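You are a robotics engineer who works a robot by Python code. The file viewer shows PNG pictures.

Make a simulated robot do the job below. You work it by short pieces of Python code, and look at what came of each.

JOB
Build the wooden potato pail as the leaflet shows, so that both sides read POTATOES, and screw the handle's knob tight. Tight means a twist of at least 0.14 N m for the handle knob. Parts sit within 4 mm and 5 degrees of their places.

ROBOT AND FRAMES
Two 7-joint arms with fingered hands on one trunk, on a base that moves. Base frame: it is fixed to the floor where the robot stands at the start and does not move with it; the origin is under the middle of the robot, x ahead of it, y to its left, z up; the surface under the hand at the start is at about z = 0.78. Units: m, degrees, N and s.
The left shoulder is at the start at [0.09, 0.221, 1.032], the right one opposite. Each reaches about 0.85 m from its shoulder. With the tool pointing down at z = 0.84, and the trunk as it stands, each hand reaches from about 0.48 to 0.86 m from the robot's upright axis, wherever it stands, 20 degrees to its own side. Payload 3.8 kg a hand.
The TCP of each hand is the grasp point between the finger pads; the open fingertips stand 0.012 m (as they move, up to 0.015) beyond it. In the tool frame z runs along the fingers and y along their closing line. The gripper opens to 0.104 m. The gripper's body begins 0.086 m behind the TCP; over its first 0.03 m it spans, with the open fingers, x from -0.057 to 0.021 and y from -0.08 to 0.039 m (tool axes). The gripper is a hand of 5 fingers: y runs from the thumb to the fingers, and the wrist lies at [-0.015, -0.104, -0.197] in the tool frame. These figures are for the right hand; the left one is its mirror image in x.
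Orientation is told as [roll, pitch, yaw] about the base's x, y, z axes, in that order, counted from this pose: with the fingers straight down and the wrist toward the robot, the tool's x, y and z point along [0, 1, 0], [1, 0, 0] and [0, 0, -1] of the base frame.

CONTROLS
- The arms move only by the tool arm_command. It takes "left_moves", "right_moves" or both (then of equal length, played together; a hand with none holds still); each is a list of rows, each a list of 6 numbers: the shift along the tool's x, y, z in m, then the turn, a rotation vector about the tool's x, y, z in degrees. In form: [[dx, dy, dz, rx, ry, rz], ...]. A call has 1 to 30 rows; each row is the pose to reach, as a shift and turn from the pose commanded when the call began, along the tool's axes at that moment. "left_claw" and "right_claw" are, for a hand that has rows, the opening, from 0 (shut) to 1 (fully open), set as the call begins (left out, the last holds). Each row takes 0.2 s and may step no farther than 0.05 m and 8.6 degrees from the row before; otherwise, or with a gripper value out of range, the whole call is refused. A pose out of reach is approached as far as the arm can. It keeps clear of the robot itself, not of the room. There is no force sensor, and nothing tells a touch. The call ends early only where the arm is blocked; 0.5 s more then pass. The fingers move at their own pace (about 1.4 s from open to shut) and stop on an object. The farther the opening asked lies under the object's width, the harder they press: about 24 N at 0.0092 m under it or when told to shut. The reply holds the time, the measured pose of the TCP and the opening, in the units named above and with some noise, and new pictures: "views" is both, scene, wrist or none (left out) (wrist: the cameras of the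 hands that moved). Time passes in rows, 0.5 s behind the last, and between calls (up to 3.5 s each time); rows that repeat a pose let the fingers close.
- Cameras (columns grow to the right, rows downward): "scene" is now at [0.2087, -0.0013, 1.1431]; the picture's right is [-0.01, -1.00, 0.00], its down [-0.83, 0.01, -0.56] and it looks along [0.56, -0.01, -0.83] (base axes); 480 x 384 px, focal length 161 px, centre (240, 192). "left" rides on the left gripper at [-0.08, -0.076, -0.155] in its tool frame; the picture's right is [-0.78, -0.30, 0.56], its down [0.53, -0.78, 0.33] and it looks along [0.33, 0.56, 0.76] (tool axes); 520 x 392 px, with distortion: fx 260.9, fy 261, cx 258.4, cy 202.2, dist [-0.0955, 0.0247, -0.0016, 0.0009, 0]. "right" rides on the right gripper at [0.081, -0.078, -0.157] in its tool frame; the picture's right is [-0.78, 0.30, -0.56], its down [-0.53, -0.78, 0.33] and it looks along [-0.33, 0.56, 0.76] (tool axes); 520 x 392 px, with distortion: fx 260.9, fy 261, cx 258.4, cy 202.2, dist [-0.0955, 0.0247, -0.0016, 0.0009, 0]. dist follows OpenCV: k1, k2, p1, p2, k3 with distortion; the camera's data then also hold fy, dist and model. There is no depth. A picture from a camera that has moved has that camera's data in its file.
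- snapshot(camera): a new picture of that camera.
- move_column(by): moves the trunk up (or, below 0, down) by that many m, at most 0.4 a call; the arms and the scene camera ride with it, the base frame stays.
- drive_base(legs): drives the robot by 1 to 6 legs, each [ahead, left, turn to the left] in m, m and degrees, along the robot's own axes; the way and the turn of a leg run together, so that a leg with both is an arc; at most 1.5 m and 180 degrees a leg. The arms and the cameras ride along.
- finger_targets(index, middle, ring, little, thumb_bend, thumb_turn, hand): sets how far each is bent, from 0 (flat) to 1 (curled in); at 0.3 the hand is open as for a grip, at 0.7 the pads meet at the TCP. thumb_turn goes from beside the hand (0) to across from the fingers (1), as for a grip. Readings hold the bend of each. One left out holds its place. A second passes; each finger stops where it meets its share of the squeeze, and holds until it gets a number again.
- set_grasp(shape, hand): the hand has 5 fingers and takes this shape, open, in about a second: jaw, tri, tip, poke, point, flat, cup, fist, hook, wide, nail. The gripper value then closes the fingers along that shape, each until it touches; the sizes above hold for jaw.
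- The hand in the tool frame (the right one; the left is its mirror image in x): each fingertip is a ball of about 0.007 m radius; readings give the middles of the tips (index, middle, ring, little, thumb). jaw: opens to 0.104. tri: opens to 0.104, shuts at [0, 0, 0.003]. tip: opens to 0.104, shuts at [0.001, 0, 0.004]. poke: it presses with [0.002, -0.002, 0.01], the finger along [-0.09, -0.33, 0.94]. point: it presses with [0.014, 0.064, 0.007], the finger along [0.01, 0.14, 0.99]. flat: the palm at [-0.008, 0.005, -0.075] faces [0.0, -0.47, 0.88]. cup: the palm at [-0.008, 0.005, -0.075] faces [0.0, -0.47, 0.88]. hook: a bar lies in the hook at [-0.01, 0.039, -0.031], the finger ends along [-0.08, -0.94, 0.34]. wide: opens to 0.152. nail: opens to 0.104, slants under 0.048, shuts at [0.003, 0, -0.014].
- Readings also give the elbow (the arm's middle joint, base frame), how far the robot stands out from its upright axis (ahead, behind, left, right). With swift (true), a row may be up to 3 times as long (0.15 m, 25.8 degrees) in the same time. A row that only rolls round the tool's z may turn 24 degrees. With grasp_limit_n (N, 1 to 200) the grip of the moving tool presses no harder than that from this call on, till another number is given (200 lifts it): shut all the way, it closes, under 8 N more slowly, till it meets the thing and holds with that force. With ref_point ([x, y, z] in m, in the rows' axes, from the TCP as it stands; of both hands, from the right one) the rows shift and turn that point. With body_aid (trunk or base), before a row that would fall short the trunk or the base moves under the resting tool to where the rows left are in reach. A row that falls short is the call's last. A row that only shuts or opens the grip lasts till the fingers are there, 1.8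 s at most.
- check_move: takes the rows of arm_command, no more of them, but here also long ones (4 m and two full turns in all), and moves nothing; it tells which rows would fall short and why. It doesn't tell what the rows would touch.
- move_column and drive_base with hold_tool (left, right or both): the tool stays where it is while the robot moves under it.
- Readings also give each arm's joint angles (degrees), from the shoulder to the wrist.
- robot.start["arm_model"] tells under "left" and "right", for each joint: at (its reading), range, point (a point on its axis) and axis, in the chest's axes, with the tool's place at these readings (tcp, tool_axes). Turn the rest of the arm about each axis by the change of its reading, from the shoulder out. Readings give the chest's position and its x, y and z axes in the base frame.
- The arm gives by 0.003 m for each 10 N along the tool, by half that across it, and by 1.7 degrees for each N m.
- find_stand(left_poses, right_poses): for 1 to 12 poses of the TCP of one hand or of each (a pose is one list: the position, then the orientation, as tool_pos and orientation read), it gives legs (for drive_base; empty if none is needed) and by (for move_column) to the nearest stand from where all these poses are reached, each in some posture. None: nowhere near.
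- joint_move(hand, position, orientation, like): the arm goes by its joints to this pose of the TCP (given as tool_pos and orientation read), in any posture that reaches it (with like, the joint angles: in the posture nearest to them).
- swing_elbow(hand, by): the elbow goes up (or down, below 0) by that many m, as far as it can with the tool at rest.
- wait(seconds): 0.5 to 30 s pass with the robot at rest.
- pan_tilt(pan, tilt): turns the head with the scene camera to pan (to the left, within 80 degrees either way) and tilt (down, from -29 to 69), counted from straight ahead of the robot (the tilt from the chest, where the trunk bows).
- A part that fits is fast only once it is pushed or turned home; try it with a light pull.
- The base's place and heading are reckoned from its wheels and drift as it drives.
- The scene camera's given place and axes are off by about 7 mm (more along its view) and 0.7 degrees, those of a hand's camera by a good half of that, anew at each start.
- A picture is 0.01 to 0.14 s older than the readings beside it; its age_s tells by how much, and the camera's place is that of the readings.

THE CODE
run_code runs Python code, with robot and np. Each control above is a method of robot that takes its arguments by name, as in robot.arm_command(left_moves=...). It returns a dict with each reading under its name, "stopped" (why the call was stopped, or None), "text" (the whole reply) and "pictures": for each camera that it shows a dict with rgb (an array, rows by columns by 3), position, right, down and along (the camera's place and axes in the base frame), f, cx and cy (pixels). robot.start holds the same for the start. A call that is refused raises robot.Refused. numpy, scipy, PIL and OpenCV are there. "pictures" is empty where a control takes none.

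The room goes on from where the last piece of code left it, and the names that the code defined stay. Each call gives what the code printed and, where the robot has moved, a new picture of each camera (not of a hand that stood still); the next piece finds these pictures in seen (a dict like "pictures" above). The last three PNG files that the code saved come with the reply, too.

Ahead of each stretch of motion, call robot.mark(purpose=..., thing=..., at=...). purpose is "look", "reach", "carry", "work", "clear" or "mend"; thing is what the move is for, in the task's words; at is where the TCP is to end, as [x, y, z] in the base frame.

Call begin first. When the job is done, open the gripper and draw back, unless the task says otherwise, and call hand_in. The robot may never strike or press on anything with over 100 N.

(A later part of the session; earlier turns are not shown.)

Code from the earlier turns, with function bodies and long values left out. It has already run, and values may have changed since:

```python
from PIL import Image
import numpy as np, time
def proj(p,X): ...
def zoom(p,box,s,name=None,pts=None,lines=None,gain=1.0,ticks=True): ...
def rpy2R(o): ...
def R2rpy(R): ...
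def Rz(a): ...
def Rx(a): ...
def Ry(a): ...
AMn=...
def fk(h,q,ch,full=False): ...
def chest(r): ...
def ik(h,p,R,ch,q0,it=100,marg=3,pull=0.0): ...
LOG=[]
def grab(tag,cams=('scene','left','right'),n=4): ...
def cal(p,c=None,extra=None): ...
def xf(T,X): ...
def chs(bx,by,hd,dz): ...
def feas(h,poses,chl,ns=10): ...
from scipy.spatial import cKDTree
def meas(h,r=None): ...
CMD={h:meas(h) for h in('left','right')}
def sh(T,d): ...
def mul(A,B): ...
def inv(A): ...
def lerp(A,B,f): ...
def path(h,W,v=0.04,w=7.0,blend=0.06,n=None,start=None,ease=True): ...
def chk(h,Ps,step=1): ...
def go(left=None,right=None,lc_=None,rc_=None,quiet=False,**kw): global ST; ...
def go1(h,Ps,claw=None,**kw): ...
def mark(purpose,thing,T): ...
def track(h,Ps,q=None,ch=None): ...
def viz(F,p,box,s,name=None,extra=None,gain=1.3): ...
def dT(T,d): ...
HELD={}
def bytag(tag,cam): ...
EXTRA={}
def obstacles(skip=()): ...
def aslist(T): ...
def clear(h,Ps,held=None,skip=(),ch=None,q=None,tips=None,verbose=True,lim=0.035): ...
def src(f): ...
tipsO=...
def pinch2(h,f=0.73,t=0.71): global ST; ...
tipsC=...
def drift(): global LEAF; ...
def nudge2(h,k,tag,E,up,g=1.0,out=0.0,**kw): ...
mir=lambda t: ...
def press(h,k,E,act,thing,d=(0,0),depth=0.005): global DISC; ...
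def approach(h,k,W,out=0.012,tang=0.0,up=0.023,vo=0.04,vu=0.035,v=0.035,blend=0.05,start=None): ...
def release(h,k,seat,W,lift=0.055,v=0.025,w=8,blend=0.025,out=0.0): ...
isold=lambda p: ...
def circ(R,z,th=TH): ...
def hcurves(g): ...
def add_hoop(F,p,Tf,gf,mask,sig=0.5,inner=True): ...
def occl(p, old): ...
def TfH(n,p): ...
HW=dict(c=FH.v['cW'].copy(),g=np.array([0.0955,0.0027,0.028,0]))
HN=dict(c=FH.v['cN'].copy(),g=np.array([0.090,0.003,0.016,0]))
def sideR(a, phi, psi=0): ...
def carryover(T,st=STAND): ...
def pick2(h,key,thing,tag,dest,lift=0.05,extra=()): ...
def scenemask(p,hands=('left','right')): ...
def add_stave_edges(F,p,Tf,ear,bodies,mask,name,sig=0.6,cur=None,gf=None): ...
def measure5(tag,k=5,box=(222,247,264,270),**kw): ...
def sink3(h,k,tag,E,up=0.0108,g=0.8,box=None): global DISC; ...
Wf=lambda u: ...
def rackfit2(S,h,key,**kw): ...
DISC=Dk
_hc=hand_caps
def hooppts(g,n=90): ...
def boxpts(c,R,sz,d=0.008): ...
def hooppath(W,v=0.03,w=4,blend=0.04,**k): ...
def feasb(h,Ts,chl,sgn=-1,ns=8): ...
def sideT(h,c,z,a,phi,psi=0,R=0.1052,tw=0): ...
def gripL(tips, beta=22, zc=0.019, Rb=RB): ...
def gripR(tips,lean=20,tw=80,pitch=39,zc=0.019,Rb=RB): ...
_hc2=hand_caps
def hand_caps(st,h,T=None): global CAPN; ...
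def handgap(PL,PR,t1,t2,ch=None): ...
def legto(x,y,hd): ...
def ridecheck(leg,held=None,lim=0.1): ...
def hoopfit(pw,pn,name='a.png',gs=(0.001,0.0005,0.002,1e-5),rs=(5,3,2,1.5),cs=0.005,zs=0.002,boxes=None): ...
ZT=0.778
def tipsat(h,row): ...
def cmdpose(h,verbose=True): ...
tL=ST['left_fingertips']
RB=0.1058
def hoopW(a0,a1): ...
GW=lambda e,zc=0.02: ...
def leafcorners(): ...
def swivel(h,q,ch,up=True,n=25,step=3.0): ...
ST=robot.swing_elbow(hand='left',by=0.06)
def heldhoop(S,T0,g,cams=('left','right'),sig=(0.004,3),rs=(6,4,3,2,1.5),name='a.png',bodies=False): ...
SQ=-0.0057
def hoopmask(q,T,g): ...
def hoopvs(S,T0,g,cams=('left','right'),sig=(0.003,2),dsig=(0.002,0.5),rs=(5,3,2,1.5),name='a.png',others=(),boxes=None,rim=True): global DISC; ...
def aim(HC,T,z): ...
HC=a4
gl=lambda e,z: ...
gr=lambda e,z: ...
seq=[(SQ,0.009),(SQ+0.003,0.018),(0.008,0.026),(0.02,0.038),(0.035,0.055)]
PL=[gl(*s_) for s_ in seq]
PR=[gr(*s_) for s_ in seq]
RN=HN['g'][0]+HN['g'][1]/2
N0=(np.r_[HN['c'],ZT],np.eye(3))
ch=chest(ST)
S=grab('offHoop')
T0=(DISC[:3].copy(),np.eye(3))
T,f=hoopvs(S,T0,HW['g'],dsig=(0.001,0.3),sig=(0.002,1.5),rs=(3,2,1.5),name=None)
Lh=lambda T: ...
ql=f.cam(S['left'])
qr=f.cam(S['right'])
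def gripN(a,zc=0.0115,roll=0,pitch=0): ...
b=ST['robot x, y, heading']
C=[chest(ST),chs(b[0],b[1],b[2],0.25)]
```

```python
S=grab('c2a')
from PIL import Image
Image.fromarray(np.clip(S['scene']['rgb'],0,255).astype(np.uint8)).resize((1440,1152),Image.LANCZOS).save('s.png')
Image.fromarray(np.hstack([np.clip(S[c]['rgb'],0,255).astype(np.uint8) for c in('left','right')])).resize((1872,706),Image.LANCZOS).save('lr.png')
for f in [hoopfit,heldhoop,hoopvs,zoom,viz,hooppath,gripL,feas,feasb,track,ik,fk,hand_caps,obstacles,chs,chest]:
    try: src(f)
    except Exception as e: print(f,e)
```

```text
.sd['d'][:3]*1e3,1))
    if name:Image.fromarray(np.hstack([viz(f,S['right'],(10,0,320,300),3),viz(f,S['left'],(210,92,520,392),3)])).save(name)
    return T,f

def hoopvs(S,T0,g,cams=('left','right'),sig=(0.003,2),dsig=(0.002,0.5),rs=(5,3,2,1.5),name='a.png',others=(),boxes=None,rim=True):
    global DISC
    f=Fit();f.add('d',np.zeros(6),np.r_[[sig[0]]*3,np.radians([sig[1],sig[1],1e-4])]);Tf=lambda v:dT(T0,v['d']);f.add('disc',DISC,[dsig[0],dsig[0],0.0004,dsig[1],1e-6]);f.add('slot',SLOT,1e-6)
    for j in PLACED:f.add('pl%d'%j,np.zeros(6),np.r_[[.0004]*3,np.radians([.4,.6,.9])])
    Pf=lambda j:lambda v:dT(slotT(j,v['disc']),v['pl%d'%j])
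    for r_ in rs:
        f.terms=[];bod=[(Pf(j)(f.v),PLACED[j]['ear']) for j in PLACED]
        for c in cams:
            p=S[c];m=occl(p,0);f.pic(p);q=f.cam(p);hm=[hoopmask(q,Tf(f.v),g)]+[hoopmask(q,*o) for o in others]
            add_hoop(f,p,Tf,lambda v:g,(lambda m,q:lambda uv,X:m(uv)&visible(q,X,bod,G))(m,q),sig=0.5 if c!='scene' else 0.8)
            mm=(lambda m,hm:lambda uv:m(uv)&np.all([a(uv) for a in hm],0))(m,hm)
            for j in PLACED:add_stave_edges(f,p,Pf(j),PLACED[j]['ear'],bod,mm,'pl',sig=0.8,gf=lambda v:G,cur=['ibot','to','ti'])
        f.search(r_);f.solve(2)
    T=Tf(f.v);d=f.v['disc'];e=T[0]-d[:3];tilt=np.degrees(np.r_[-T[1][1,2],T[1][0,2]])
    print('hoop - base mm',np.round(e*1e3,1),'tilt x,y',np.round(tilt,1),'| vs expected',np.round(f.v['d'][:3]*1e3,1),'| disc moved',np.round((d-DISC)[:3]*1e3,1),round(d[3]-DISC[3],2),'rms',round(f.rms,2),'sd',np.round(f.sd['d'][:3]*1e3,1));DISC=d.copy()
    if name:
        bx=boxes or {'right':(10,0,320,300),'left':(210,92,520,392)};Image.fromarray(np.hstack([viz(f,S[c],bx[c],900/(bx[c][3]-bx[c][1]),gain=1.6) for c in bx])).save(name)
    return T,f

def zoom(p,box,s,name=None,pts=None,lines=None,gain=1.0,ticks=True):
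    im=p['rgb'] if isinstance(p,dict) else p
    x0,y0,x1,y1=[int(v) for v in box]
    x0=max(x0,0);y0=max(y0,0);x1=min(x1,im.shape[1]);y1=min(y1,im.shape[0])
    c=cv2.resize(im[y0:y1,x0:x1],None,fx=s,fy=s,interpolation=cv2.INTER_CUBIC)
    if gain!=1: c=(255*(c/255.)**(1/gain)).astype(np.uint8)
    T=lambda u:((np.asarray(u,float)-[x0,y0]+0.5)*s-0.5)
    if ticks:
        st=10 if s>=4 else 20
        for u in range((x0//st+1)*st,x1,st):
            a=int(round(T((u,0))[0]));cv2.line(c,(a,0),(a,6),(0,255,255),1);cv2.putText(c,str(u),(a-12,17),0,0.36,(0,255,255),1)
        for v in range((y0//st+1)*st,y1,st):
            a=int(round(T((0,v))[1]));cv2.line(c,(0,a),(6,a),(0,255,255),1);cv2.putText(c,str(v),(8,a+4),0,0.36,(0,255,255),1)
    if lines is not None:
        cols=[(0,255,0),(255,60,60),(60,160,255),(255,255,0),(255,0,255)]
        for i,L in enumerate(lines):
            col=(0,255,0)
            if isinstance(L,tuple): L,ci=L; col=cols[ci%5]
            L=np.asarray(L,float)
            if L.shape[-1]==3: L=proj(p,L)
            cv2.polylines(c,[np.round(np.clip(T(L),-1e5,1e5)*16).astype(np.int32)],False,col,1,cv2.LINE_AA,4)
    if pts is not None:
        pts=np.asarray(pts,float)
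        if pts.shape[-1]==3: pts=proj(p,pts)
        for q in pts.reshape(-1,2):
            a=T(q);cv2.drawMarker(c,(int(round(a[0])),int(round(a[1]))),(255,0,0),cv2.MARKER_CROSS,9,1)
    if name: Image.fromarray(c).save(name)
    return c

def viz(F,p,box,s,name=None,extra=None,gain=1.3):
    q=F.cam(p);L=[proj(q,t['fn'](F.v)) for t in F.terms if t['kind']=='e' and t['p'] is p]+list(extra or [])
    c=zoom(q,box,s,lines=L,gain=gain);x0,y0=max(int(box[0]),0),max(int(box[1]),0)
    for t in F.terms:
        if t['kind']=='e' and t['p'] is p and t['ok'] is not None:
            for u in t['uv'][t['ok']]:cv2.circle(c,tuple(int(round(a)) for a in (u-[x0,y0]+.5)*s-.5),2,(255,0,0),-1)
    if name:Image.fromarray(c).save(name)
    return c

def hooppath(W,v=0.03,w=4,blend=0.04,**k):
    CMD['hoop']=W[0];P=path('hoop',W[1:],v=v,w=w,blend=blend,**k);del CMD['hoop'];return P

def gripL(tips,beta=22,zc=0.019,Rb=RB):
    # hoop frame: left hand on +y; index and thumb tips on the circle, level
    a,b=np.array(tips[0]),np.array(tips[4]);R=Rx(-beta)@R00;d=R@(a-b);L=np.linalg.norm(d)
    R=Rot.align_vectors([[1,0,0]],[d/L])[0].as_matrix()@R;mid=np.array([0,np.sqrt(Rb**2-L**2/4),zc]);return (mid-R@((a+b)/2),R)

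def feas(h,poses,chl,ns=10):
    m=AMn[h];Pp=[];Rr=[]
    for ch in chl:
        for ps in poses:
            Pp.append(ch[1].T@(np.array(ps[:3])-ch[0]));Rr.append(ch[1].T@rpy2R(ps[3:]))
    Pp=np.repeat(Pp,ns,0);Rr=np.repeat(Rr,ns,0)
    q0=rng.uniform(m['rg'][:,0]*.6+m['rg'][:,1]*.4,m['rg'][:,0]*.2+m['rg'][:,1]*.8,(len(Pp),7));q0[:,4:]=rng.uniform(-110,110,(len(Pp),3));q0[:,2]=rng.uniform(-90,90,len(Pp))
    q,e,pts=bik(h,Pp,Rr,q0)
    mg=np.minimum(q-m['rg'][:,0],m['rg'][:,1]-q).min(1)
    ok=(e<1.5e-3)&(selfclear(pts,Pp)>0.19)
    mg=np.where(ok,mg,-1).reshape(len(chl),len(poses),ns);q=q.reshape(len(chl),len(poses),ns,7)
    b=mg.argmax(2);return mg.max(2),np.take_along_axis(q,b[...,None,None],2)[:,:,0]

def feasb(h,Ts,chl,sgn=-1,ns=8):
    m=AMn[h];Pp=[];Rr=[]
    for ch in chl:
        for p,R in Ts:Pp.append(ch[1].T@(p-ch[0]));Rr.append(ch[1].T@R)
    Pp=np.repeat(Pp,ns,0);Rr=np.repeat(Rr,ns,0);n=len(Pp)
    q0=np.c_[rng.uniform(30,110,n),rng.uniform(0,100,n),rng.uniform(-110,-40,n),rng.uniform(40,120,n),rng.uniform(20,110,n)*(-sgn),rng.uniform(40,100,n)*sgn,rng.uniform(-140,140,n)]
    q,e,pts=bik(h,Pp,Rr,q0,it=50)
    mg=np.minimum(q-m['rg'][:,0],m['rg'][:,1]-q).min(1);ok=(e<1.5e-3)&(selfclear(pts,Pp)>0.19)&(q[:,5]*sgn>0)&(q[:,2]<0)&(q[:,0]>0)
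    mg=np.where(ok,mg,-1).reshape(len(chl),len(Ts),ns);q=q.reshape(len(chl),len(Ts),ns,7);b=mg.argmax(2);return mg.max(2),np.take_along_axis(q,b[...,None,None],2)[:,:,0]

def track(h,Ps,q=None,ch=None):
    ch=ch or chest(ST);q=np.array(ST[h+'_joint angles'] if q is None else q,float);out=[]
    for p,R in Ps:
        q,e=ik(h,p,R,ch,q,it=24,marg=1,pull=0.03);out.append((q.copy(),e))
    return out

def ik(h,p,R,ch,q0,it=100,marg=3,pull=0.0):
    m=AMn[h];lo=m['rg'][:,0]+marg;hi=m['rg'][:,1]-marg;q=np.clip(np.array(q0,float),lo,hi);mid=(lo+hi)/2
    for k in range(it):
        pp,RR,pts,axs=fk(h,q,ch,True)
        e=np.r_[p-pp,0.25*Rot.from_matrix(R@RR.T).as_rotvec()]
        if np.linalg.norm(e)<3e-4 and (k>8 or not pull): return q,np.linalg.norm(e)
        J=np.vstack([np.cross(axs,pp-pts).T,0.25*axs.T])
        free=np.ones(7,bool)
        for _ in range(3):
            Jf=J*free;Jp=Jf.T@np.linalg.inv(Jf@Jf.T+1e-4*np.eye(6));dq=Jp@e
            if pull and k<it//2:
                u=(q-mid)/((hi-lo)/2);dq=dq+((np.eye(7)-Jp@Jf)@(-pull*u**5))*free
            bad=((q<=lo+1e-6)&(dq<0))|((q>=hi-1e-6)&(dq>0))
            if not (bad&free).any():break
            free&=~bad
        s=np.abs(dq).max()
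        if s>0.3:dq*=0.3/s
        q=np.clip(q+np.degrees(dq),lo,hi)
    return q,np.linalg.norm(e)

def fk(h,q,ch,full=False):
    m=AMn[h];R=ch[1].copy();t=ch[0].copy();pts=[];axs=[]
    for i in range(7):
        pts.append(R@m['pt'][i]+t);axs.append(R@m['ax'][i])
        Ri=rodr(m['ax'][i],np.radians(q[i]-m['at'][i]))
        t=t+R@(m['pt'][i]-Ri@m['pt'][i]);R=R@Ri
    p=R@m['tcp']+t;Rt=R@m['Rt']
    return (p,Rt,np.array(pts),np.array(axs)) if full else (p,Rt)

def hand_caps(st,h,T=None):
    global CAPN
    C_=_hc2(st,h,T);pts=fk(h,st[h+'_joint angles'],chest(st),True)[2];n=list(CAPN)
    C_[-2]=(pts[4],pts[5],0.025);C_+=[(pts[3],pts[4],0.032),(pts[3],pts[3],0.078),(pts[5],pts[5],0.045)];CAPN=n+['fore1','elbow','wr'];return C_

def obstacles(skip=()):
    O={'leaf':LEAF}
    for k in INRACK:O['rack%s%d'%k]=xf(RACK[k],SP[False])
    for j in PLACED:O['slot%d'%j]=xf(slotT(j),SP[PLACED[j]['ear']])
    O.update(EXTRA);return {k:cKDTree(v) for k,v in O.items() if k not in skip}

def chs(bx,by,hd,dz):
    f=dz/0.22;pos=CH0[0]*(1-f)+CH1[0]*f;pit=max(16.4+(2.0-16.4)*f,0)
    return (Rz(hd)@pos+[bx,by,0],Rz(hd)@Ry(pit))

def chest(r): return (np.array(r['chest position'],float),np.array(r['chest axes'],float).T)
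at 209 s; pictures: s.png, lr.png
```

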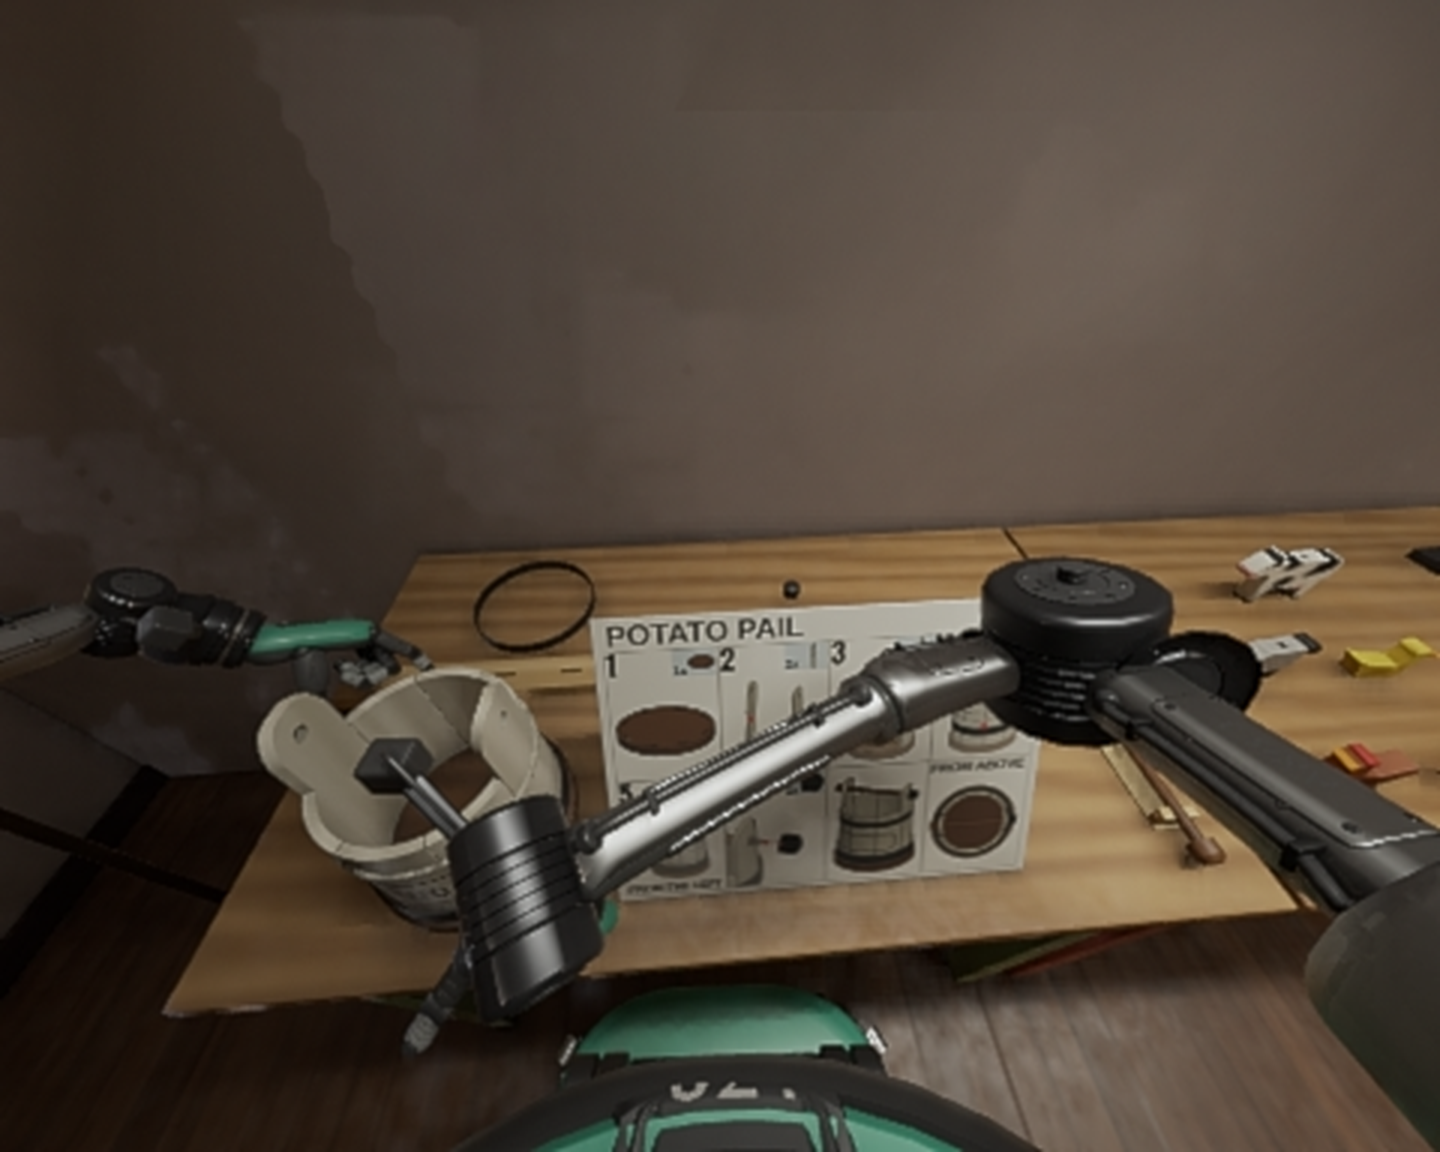

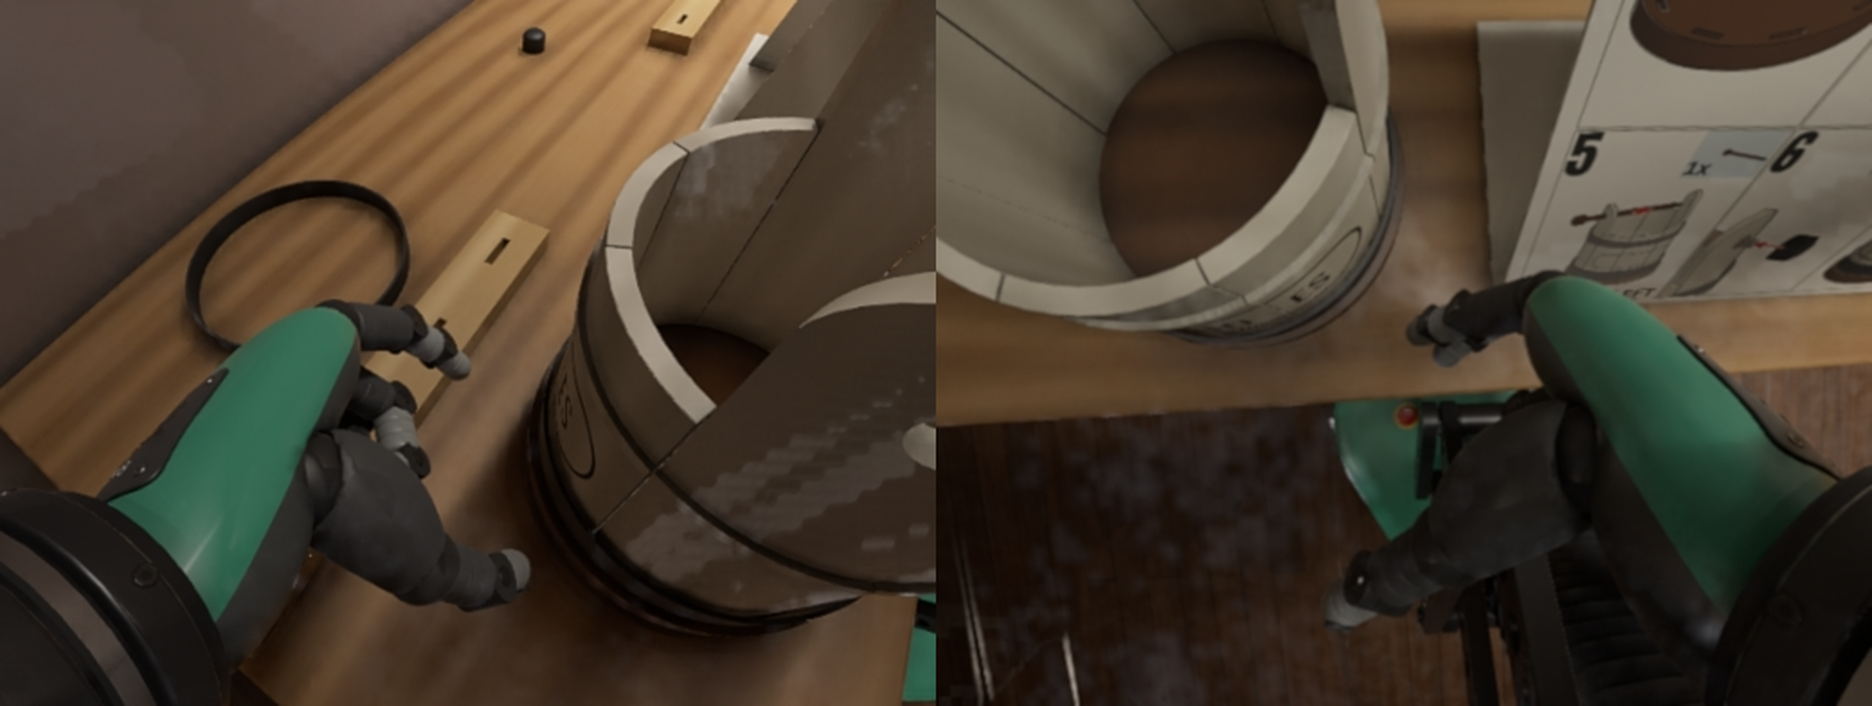

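```python
f=hoopfit([], [S['left'],S['scene']]);print(f.v['cN'])
# find best leaflet views
c=np.array([0.39,-0.1,0.9]);res=[]
for i,p in enumerate(LOG):
    q=cal(p);d=c-np.array(q['position']);z=d@q['along']
    if z>0.05:
        uv=proj(q,c[None])[0]
        H_,W_=p['rgb'].shape[:2]
        if 20<uv[0]<W_-20 and 20<uv[1]<H_-20 and q['position'][0]<0.4: res.append((round(p['f']/np.linalg.norm(d)),i,p['tag'],p['cam'],np.round(uv)))
res.sort(key=lambda a:-a[0]);print(res[:25])
zoom(bytag('start','scene'),(150,130,400,300),7,'a.png');
```

```text
rms 0.3 med 0.15
zt [0.7783] sd [0.0014]
cW [0.7211 0.0075] sd [0.005 0.005]
cN [0.7212 0.2881] sd [0.0015 0.001 ]
gW [0.0958 0.0028 0.029  0.    ] sd [0.001  0.0005 0.002  0.    ]
gN [ 0.0898  0.0029  0.0166 -0.    ] sd [0.0004 0.0003 0.0004 0.    ]
[0.7212 0.2881]
[(863, 2, 'start', 'right', array([113., 318.])), (525, 207, 'overHoop', 'right', array([441., 136.])), (520, 183, 'seat4', 'right', array([452., 335.])), (515, 180, 'sinkTATOR', 'right', array([445., 334.])), (511, 176, 'hovTATOR2', 'right', array([438., 335.])), (504, 175, 'hovTATOR', 'right', array([434., 323.])), (501, 0, 'start', 'scene', array([291., 183.])), (501, 5, 'up', 'right', array([ 97., 315.])), (448, 24, 'pressEarL', 'left', array([215.,  65.])), (445, 30, 'in3EarL', 'left', array([225.,  67.])), (445, 32, 'in4EarL', 'left', array([224.,  66.])), (444, 18, 'inEarL', 'left', array([221.,  64.])), (444, 26, 'pullEarL', 'left', array([218.,  66.])), (443, 22, 'in2EarL', 'left', array([218.,  68.])), (442, 20, 'hov2EarL', 'left', array([222.,  67.])), (441, 28, 'clrEarL', 'left', array([221.,  70.])), (441, 34, 'hov5EarL', 'left', array([225.,  66.])), (441, 76, 'press2EarL', 'left', array([222.,  67.])), (441, 78, 'press3EarL', 'left', array([222.,  66.])),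 (440, 36, 'hov6EarL', 'left', array([209.,  77.])), (440, 80, 'pull2EarL', 'left', array([222.,  67.])), (439, 16, 'hovEarL', 'left', array([223.,  71.])), (437, 40, 'hov7EarL', 'left', array([208.,  83.])), (437, 42, 'w0', 'left', array([208.,  83.])), (437, 44, 'w1', 'left', array([208.,  83.]))]
at 209 s; pictures: a.png
```

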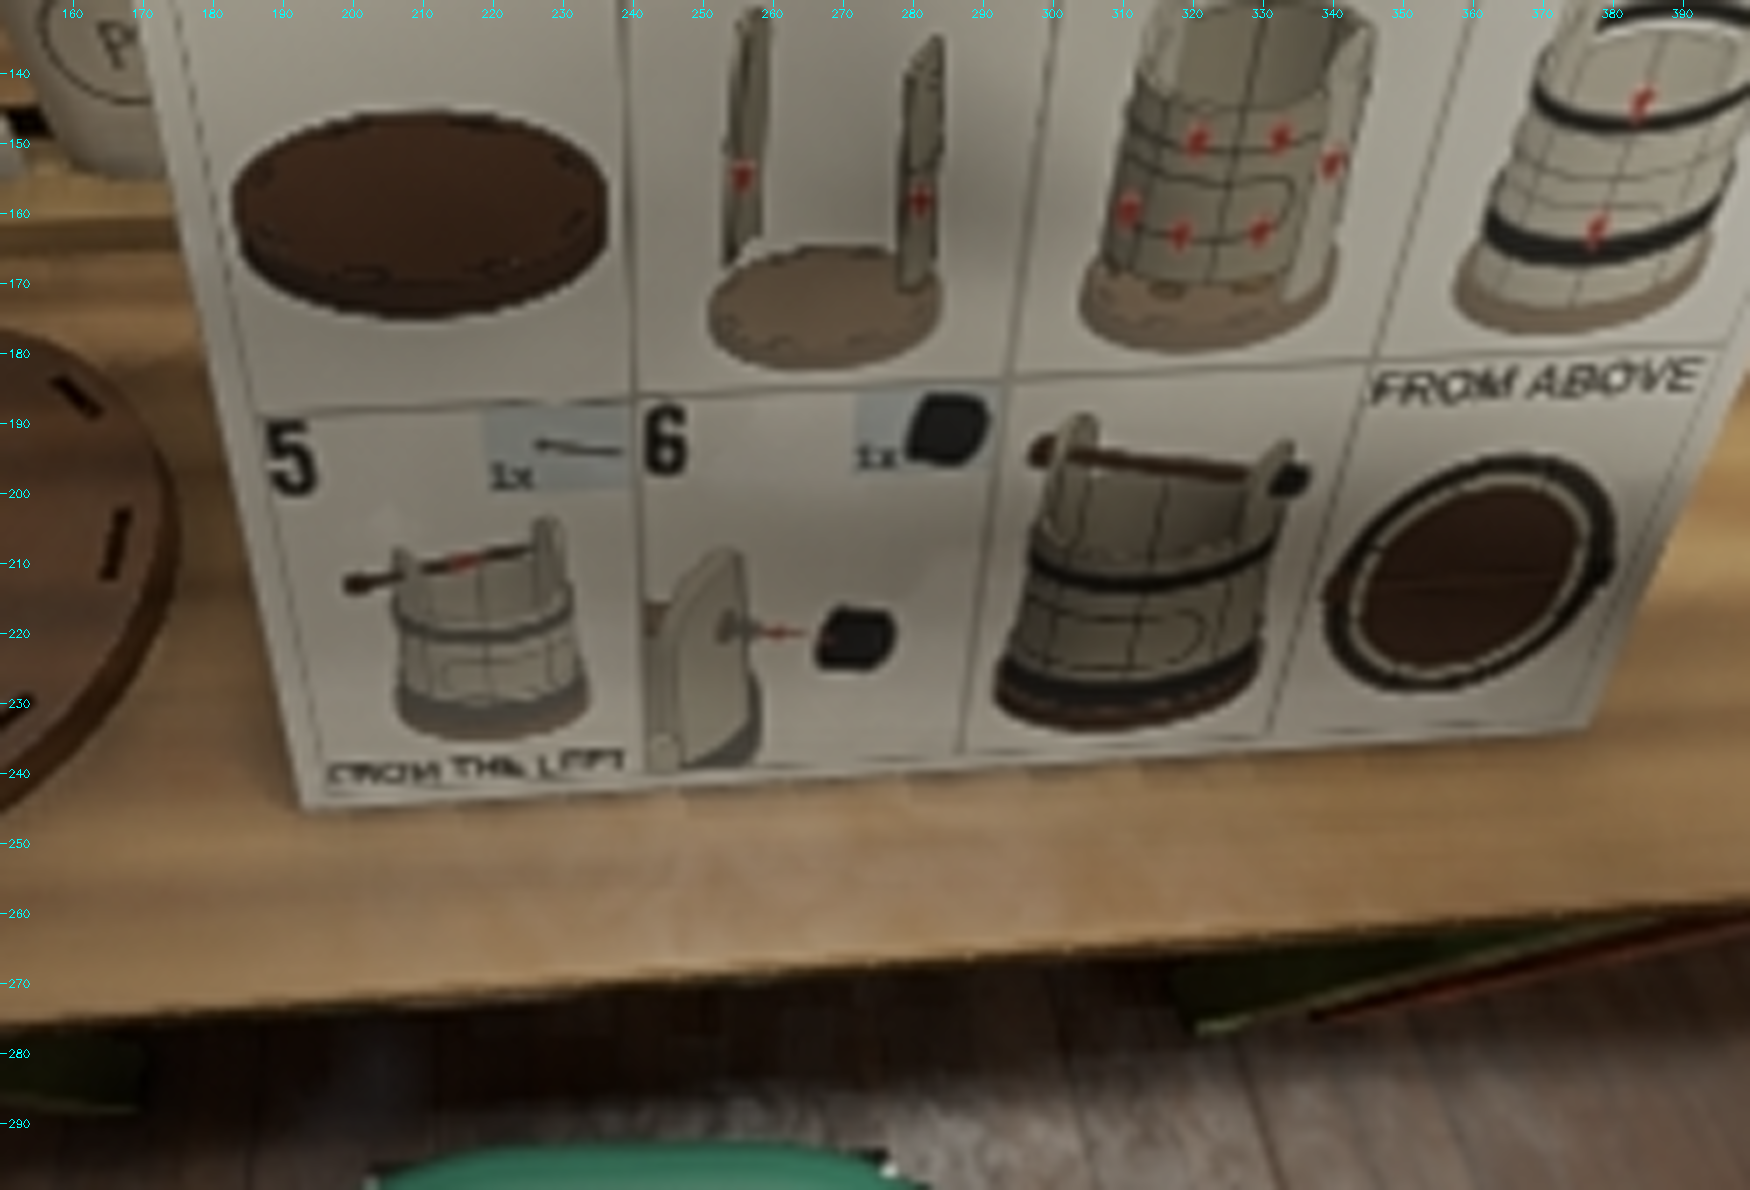

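```python
HN['c']=np.array([0.7215,0.288]);N0=(np.r_[HN['c'],ZT],np.eye(3))
print(AMn['left']['rg'].T)
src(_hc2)
ch=chest(ST)
D0=DISC[:3]
for dz in(0,0.06,0.12):
  c_=chs(0.0645,-0.0013,-0.3,0.17+dz) if dz else ch
  for a1 in(42,50,58,66):
    out=[]
    for pit in(0,10,20,30):
        Ts=[mul((D0+[0,0,z],np.eye(3)),gripN(a1,0.010,-10,pit)) for z in(0.24,0.143)]
        mg,q=feasb('left',Ts,[c_],-1,12);out.append(np.round(mg[0]).astype(int).tolist())
    print(dz,a1,out,np.round(q[0,0]))
```

```text
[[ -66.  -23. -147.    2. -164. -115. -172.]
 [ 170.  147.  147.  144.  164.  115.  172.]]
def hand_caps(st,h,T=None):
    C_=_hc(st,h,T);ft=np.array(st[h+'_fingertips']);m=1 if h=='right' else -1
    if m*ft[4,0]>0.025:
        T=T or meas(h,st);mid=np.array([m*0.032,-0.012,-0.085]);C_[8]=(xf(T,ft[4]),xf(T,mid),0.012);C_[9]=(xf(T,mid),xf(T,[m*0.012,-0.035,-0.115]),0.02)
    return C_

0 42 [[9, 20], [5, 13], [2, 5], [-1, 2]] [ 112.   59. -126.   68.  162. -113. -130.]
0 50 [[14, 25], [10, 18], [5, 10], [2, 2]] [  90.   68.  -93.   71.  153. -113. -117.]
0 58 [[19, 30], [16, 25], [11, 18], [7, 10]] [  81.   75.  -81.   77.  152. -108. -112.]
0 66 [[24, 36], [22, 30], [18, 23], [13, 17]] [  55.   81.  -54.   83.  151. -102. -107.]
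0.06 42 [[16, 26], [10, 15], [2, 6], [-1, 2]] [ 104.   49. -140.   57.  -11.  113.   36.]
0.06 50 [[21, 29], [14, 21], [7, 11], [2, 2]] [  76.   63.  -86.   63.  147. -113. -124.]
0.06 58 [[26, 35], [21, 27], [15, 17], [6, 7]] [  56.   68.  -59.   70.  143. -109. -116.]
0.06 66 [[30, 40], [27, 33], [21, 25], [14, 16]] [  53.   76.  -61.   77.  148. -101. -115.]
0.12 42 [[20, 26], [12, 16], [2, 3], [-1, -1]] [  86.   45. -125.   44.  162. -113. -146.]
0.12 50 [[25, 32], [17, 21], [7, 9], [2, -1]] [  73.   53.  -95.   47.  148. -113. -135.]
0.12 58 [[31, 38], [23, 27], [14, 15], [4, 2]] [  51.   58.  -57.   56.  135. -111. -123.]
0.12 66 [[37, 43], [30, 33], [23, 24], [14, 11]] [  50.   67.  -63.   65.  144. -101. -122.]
at 209 s; pictures: none, as the robot has not moved
```

```python
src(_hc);print(tipsO,tipsC,CAPN)
tC=np.array([[-0.0072,0.0085,0.004],[0.0105,0.0085,0.004],[0.025,-0.0069,-0.0556],[0.0368,-0.0077,-0.0615],[0,-0.0085,0.003]])
tH=tC.copy();tH[:2,1]=0.02;tH[4,1]=-0.02
q0=np.array([90,68,-93,71,153,-113,-117.])
for a1 in(42,48,54,58):
  for roll in(0,-10,-20):
    for pit in(0,20):
        Ts=[mul((D0+[0,0,z],np.eye(3)),gripN(a1,0.010,roll,pit)) for z in(0.19,0.16,0.147)]
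        b,tr=clear('left',Ts,q=q0,tips=tH,skip=('hoopN','hoopW'),verbose=False)
        v=b['slot2','hand'];print(a1,roll,pit,round(v[0]*1e3),v[1],v[2],np.round(tr[-1][0]),round(tr[-1][1],4))
```

```text
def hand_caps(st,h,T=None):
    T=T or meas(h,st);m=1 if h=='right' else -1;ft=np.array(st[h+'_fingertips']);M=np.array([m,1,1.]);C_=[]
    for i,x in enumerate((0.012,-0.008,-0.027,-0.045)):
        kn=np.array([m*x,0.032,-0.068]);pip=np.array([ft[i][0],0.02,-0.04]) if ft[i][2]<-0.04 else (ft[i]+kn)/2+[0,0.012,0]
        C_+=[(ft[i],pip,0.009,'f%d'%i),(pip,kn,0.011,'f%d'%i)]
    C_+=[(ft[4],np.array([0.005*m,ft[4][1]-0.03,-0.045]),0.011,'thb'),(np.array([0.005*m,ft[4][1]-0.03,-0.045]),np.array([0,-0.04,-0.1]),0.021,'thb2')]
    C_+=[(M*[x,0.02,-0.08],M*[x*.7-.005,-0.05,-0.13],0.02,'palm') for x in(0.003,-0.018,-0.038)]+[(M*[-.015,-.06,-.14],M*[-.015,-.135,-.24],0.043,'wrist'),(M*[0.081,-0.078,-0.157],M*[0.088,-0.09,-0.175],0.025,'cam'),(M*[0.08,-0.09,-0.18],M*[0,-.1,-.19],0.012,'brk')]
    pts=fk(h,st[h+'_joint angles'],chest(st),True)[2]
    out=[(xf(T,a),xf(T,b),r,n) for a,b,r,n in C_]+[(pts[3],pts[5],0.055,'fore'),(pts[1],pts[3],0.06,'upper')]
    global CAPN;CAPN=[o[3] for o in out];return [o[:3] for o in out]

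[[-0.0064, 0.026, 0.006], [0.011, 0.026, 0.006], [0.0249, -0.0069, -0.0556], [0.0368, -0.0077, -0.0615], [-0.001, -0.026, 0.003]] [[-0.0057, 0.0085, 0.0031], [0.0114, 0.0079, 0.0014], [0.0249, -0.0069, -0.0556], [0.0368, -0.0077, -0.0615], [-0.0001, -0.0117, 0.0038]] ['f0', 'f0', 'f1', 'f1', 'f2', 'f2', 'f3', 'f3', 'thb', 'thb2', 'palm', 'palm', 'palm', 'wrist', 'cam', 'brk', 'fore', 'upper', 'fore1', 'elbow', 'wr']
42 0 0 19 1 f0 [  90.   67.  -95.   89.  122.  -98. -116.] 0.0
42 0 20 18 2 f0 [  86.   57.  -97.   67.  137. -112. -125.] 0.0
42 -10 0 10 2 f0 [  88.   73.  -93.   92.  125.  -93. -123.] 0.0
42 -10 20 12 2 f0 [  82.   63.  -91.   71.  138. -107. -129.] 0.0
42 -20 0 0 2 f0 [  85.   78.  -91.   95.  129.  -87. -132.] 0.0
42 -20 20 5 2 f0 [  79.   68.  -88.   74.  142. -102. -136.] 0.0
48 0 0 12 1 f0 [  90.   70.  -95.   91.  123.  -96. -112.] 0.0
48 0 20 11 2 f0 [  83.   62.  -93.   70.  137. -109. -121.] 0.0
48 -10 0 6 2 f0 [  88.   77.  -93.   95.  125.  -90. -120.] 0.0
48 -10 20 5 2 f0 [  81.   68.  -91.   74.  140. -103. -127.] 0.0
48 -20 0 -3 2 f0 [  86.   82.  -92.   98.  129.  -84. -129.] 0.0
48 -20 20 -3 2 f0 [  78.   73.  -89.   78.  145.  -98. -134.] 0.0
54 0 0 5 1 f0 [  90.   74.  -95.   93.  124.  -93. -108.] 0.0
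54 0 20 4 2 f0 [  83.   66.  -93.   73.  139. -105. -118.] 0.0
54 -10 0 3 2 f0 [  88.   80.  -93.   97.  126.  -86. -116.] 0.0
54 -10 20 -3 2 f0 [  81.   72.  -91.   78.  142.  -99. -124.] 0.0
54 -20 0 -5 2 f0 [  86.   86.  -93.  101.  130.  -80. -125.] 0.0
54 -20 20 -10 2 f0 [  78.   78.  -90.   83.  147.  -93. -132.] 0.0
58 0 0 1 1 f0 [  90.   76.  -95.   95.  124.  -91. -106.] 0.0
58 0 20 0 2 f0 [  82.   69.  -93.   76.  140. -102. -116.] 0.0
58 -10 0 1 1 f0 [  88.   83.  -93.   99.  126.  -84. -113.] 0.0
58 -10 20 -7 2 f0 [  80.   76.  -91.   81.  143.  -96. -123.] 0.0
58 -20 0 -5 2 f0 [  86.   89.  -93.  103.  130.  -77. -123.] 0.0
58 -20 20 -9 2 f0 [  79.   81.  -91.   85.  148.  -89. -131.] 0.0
at 209 s; pictures: none, as the robot has not moved
```

```python
gN=gripN(135,0.011,-4,3);TG=mul(N0,gN);pre=sh(TG,[0,0,0.035])
P=path('left',[lerp(sh(CMD['left'],[0,0.02,0.01]),sh(pre,[0,0,0.02]),0.55),pre],v=0.04,w=7,blend=0.08)
EXTRA['hoopN']=xf(N0,hooppts(HN['g']))
clear('left',P,tips=np.array(ST['left_fingertips']));clear('left',P,tips=np.array(tipsO))
print(chk('left',P+[TG]))
caps=hand_caps(ST,'right')
X=np.vstack([xf((D0+[0,0,z],np.eye(3)),hooppts(HN['g'])) for z in np.arange(0.117,0.27,0.01)]);t=cKDTree(X)
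print(sorted([(round((t.query(np.linspace(a,b,8))[0].min()-r)*1e3),n) for (a,b,r),n in zip(caps,CAPN)])[:6])
print(aslist(TG))
```

```text
left 8 rows; ik err 0.0 q end [ 66.  55. -81.  62. 115. -40. -59.] | rackL-thb 21@6, table-thb 34@7
left 8 rows; ik err 0.0 q end [ 66.  55. -81.  62. 115. -40. -59.] | hoopN-thb 28@7, rackL-thb 29@5, table-thb 34@7
every row is in reach
left fingertips at the last pose, as now bent (base frame): [[0.684, 0.313, 0.79], [0.65, 0.367, 0.841], [0.664, 0.375, 0.849], [0.672, 0.384, 0.856], [0.623, 0.387, 0.788]]
[(14, 'cam'), (45, 'brk'), (46, 'f0'), (48, 'f0'), (59, 'palm'), (65, 'f1')]
[np.float64(0.6564978816894232), np.float64(0.35265684138126385), np.float64(0.792486689231896), np.float64(3.999999999999996), np.float64(-3.0000000000000044), np.float64(-45.000000000000014)]
at 209 s; pictures: scene
```

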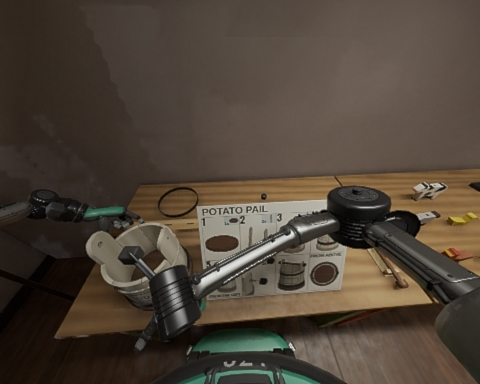

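```python
mark('reach','narrow hoop',TG)
go1('left',P,claw=0.35,grasp_limit_n=200)
S=grab('preN',('scene','left'))
f=hoopfit([], [S['left'],S['scene']]);
q=f.cam(S['left'])
Image.fromarray(viz(f,S['left'],(0,0,520,392),3,gain=1.5)).save('a.png')
print(ST['left_fingertips'],ST['left_bend'],ST['left_joint angles'],ST['left_elbow'],ST['chest position'])
```

```text
t 210.7 stopped None base [0.0646, -0.0013, -0.3] chest [0.0542, 0.0034, 1.2232]
  left [0.6566, 0.3548, 0.8262] [3.9, -2.8, -44.8] open 0.0357 err mm [ 0.1  2.1 -1.3] deg [0.1 0.2 0.2] q [75.0, 54.7, -96.3, 61.3, 127.2, -35.9, -63.1]
rms 0.29 med 0.16
zt [0.778] sd [0.0012]
cW [0.7211 0.0075] sd [0.005 0.005]
cN [0.7218 0.289 ] sd [0.0013 0.0009]
gW [0.0958 0.0028 0.029  0.    ] sd [0.001  0.0005 0.002  0.    ]
gN [ 0.0898  0.0032  0.0166 -0.    ] sd [0.0005 0.0003 0.0004 0.    ]
[[-0.0085, 0.0251, 0.0041], [0.0074, 0.0244, 0.0046], [0.0249, -0.0069, -0.0556], [0.0356, -0.0089, -0.0612], [-0.0004, -0.0258, 0.0027]] [0.56, 0.56, 0.95, 0.96, 0.57, 1.0] [75.0, 54.7, -96.3, 61.3, 127.2, -35.9, -63.1] [0.2767, 0.4465, 1.1543] [0.0542, 0.0034, 1.2232]
at 211 s; pictures: scene, left, a.png
```

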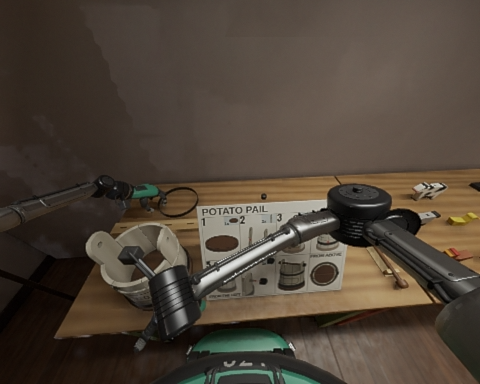

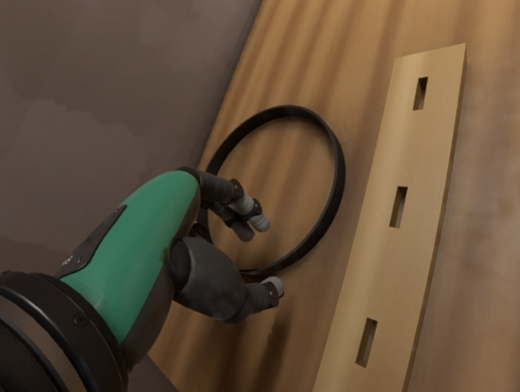

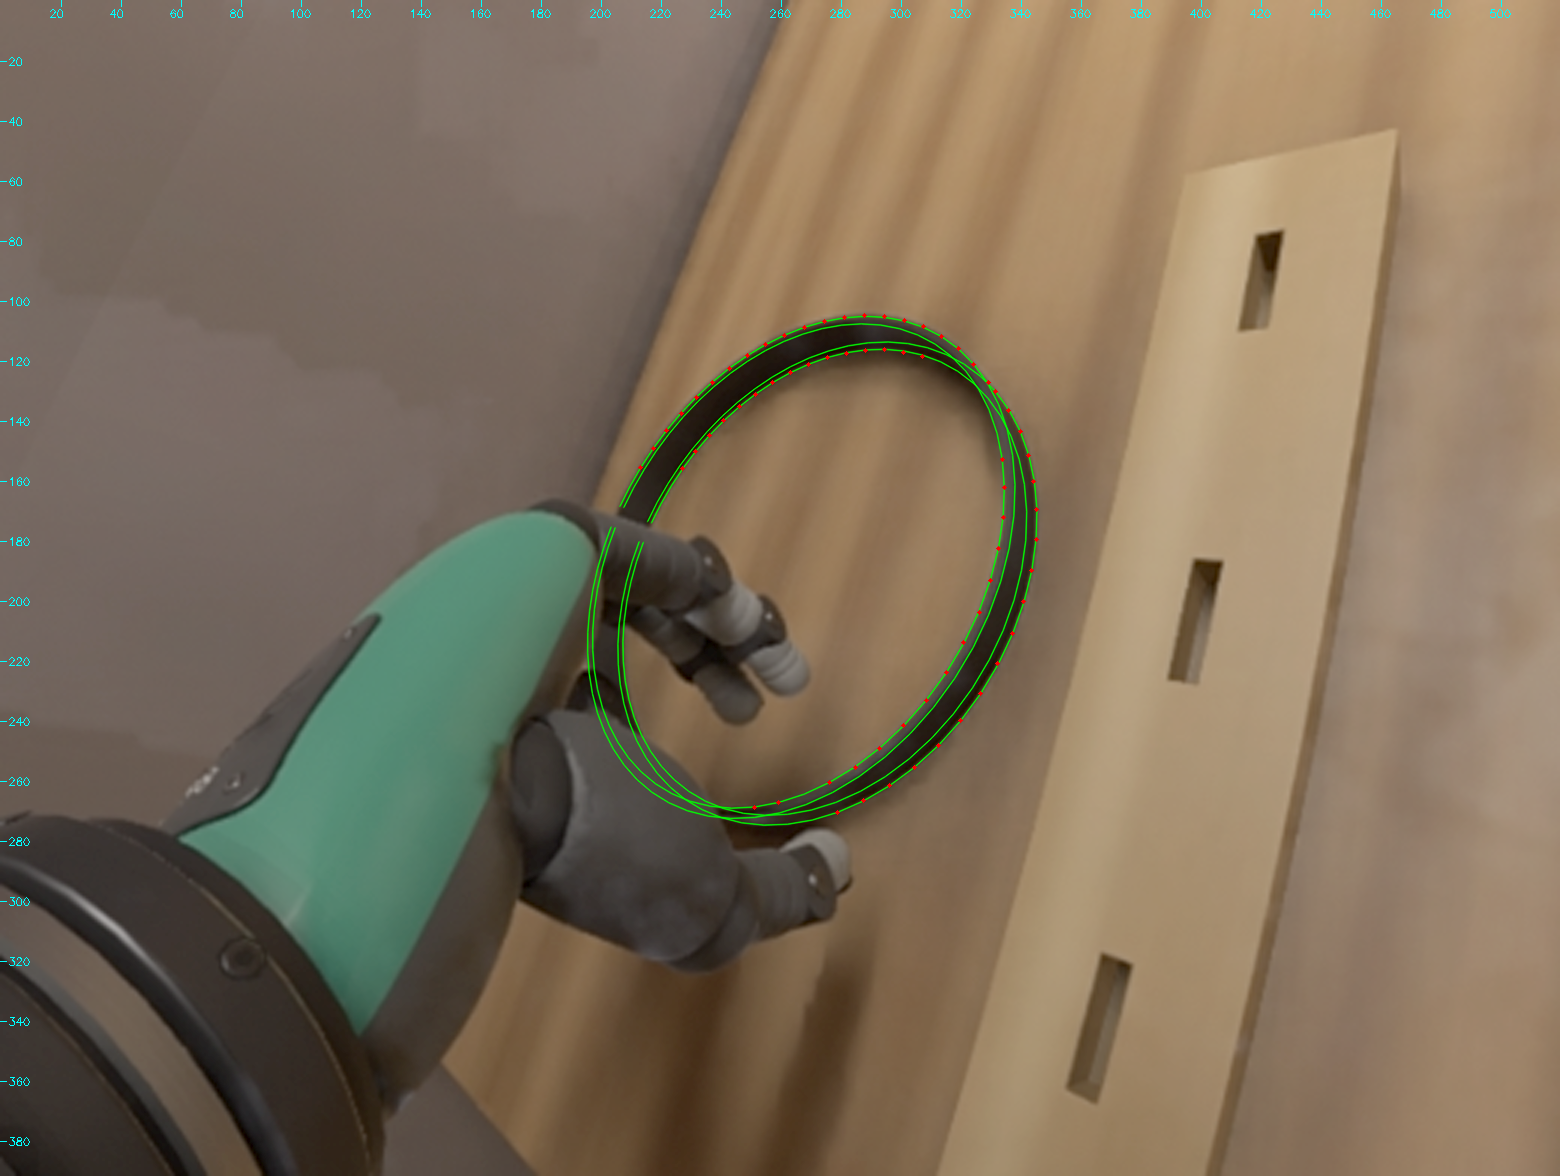

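```python
HN['c']=f.v['cN'].copy();N0=(np.r_[HN['c'],ZT],np.eye(3));TG=mul(N0,gN)
CMD['left']=cmdpose('left')
go1('left',path('left',[TG],v=0.015))
pinch2('left',0.74,0.74)
S=grab('pinchN',('scene','left'))
def heldN(S,T0,cams=('left',),sig=(0.004,4),rs=(8,6,4,3,2,1.5),box=(150,40,470,360),bodies=False):
    T,f=heldhoop(S,T0,HN['g'],cams,sig,rs,None,bodies)
    Image.fromarray(viz(f,S['left'],box,3.5,gain=1.5)).save('a.png');return T,f
T,f=heldN(S,N0)
print(ST['left_tool_pos'],ST['left_orientation'])
```

```text
left commanded - believed (array([ 0.4, -0.1,  0.1]), array([-0.  ,  0.01, -0.01])) measured - commanded (array([-0.3,  2.2, -1.4]), array([0.07, 0.2 , 0.21]))
t 212.0 stopped None base [0.0645, -0.0013, -0.3] chest [0.0533, 0.0017, 1.2234]
  left [0.6575, 0.3536, 0.7941] [3.9, -3.1, -44.8] open 0.036 err mm [ 0.7 -0.1  1.6] deg [-0.1 -0.   0.2] q [69.6, 50.9, -93.0, 55.2, 129.5, -35.3, -68.3]
left [0.73, 0.74, 0.95, 0.96, 0.69, 1.0] 0.0004 [[-0.0064, -0.0009, -0.0008], [0.0094, -0.001, -0.0028], [0.0249, -0.0069, -0.0556], [0.0356, -0.0089, -0.0612], [-0.0009, -0.0142, 0.0043]]
hoop off (own axes) mm [-0.9 10.1  3.3] deg [0.4 0.5] world [0.7209 0.2991 0.7813] rms 0.49 sd [1.1 1.1 1.2]
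[0.6576, 0.3533, 0.7943] [4.0, -2.9, -44.8]
at 213 s; pictures: scene, left, a.png
```

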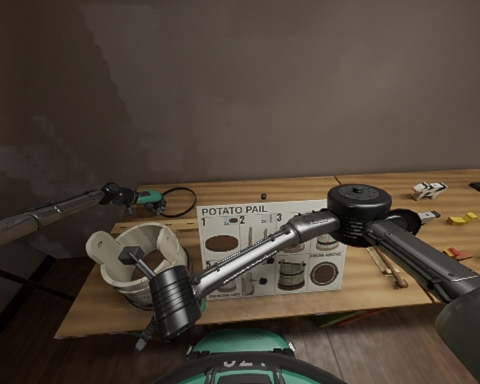

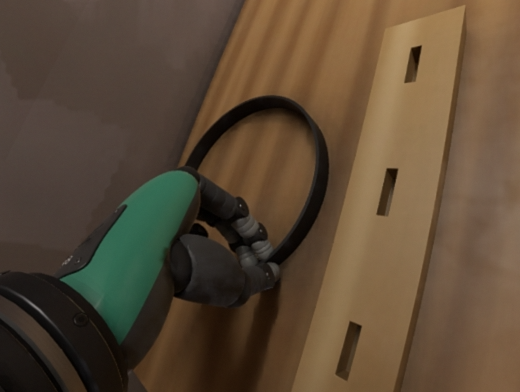

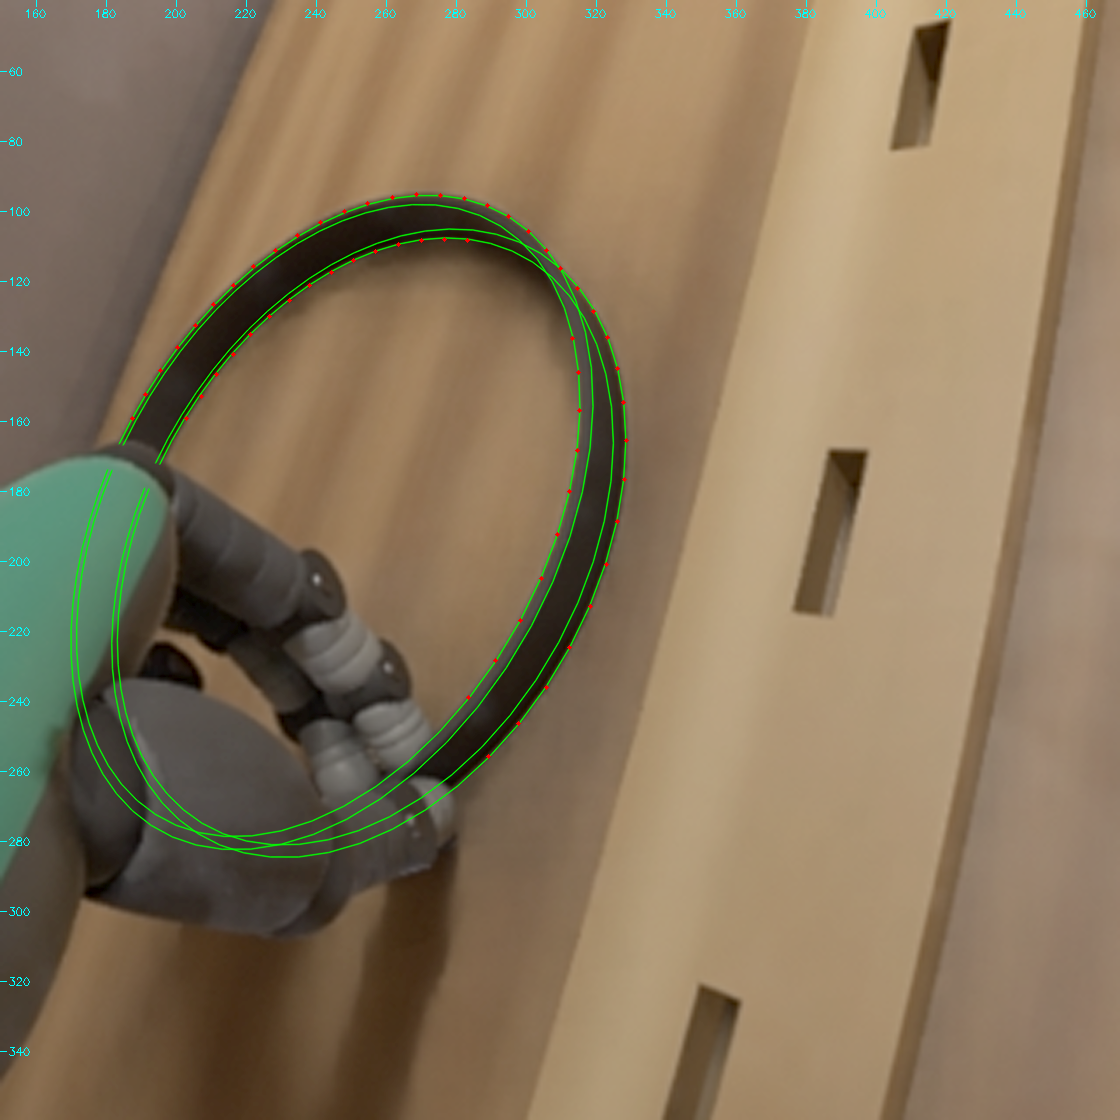

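```python
print(np.round(xf(meas('left'),np.array(ST['left_fingertips'])[[0,1,4]]),4))
HELD['left']=mul(inv(meas('left')),T)
mark('carry','narrow hoop',sh(TG,[0,0,0.025]))
go1('left',path('left',[sh(TG,[0,0,0.025])],v=0.008))
print(ST['left_fingertips'],ST['left_bend'],ST['left_opening'])
S=grab('liftN',('scene','left'))
T,f=heldN(S,mul(meas('left'),HELD['left']),sig=(0.008,8),rs=(12,8,6,4,3,2,1.5))
print(np.round(xf(inv(T),xf(meas('left'),np.array(ST['left_fingertips'])[[0,1,4]])),4), R2rpy(T[1]@rpy2R([0,0,0])))
```

```text
[[0.6524 0.3494 0.7946]
 [0.6632 0.3606 0.7977]
 [0.6473 0.3627 0.7892]]
t 214.8 stopped None base [0.0645, -0.0013, -0.3] chest [0.0544, 0.0033, 1.2225]
  left [0.6555, 0.3528, 0.8182] [4.0, -2.9, -44.8] open 0.0006 err mm [-1.3 -0.9  0.7] deg [0.1 0.1 0.2] q [72.7, 54.3, -94.2, 60.7, 126.1, -35.6, -63.4]
[[-0.0041, -0.0029, -0.0015], [0.0118, 0.0031, 0.0001], [0.0249, -0.0069, -0.0556], [0.0356, -0.0089, -0.0612], [0.0, -0.0163, 0.0055]] [0.74, 0.72, 0.95, 0.96, 0.7, 1.0] 0.0006
hoop off (own axes) mm [-12.   -3.7 -11.7] deg [5.3 4.8] world [0.7068 0.295  0.7936] rms 0.5 sd [1.2 1.2 1.5]
[[-0.0582  0.0589  0.0146]
 [-0.0427  0.0661  0.0151]
 [-0.0634  0.0706  0.0055]] [5.7693 5.2335 0.2603]
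at 215 s; pictures: scene, left, a.png
```

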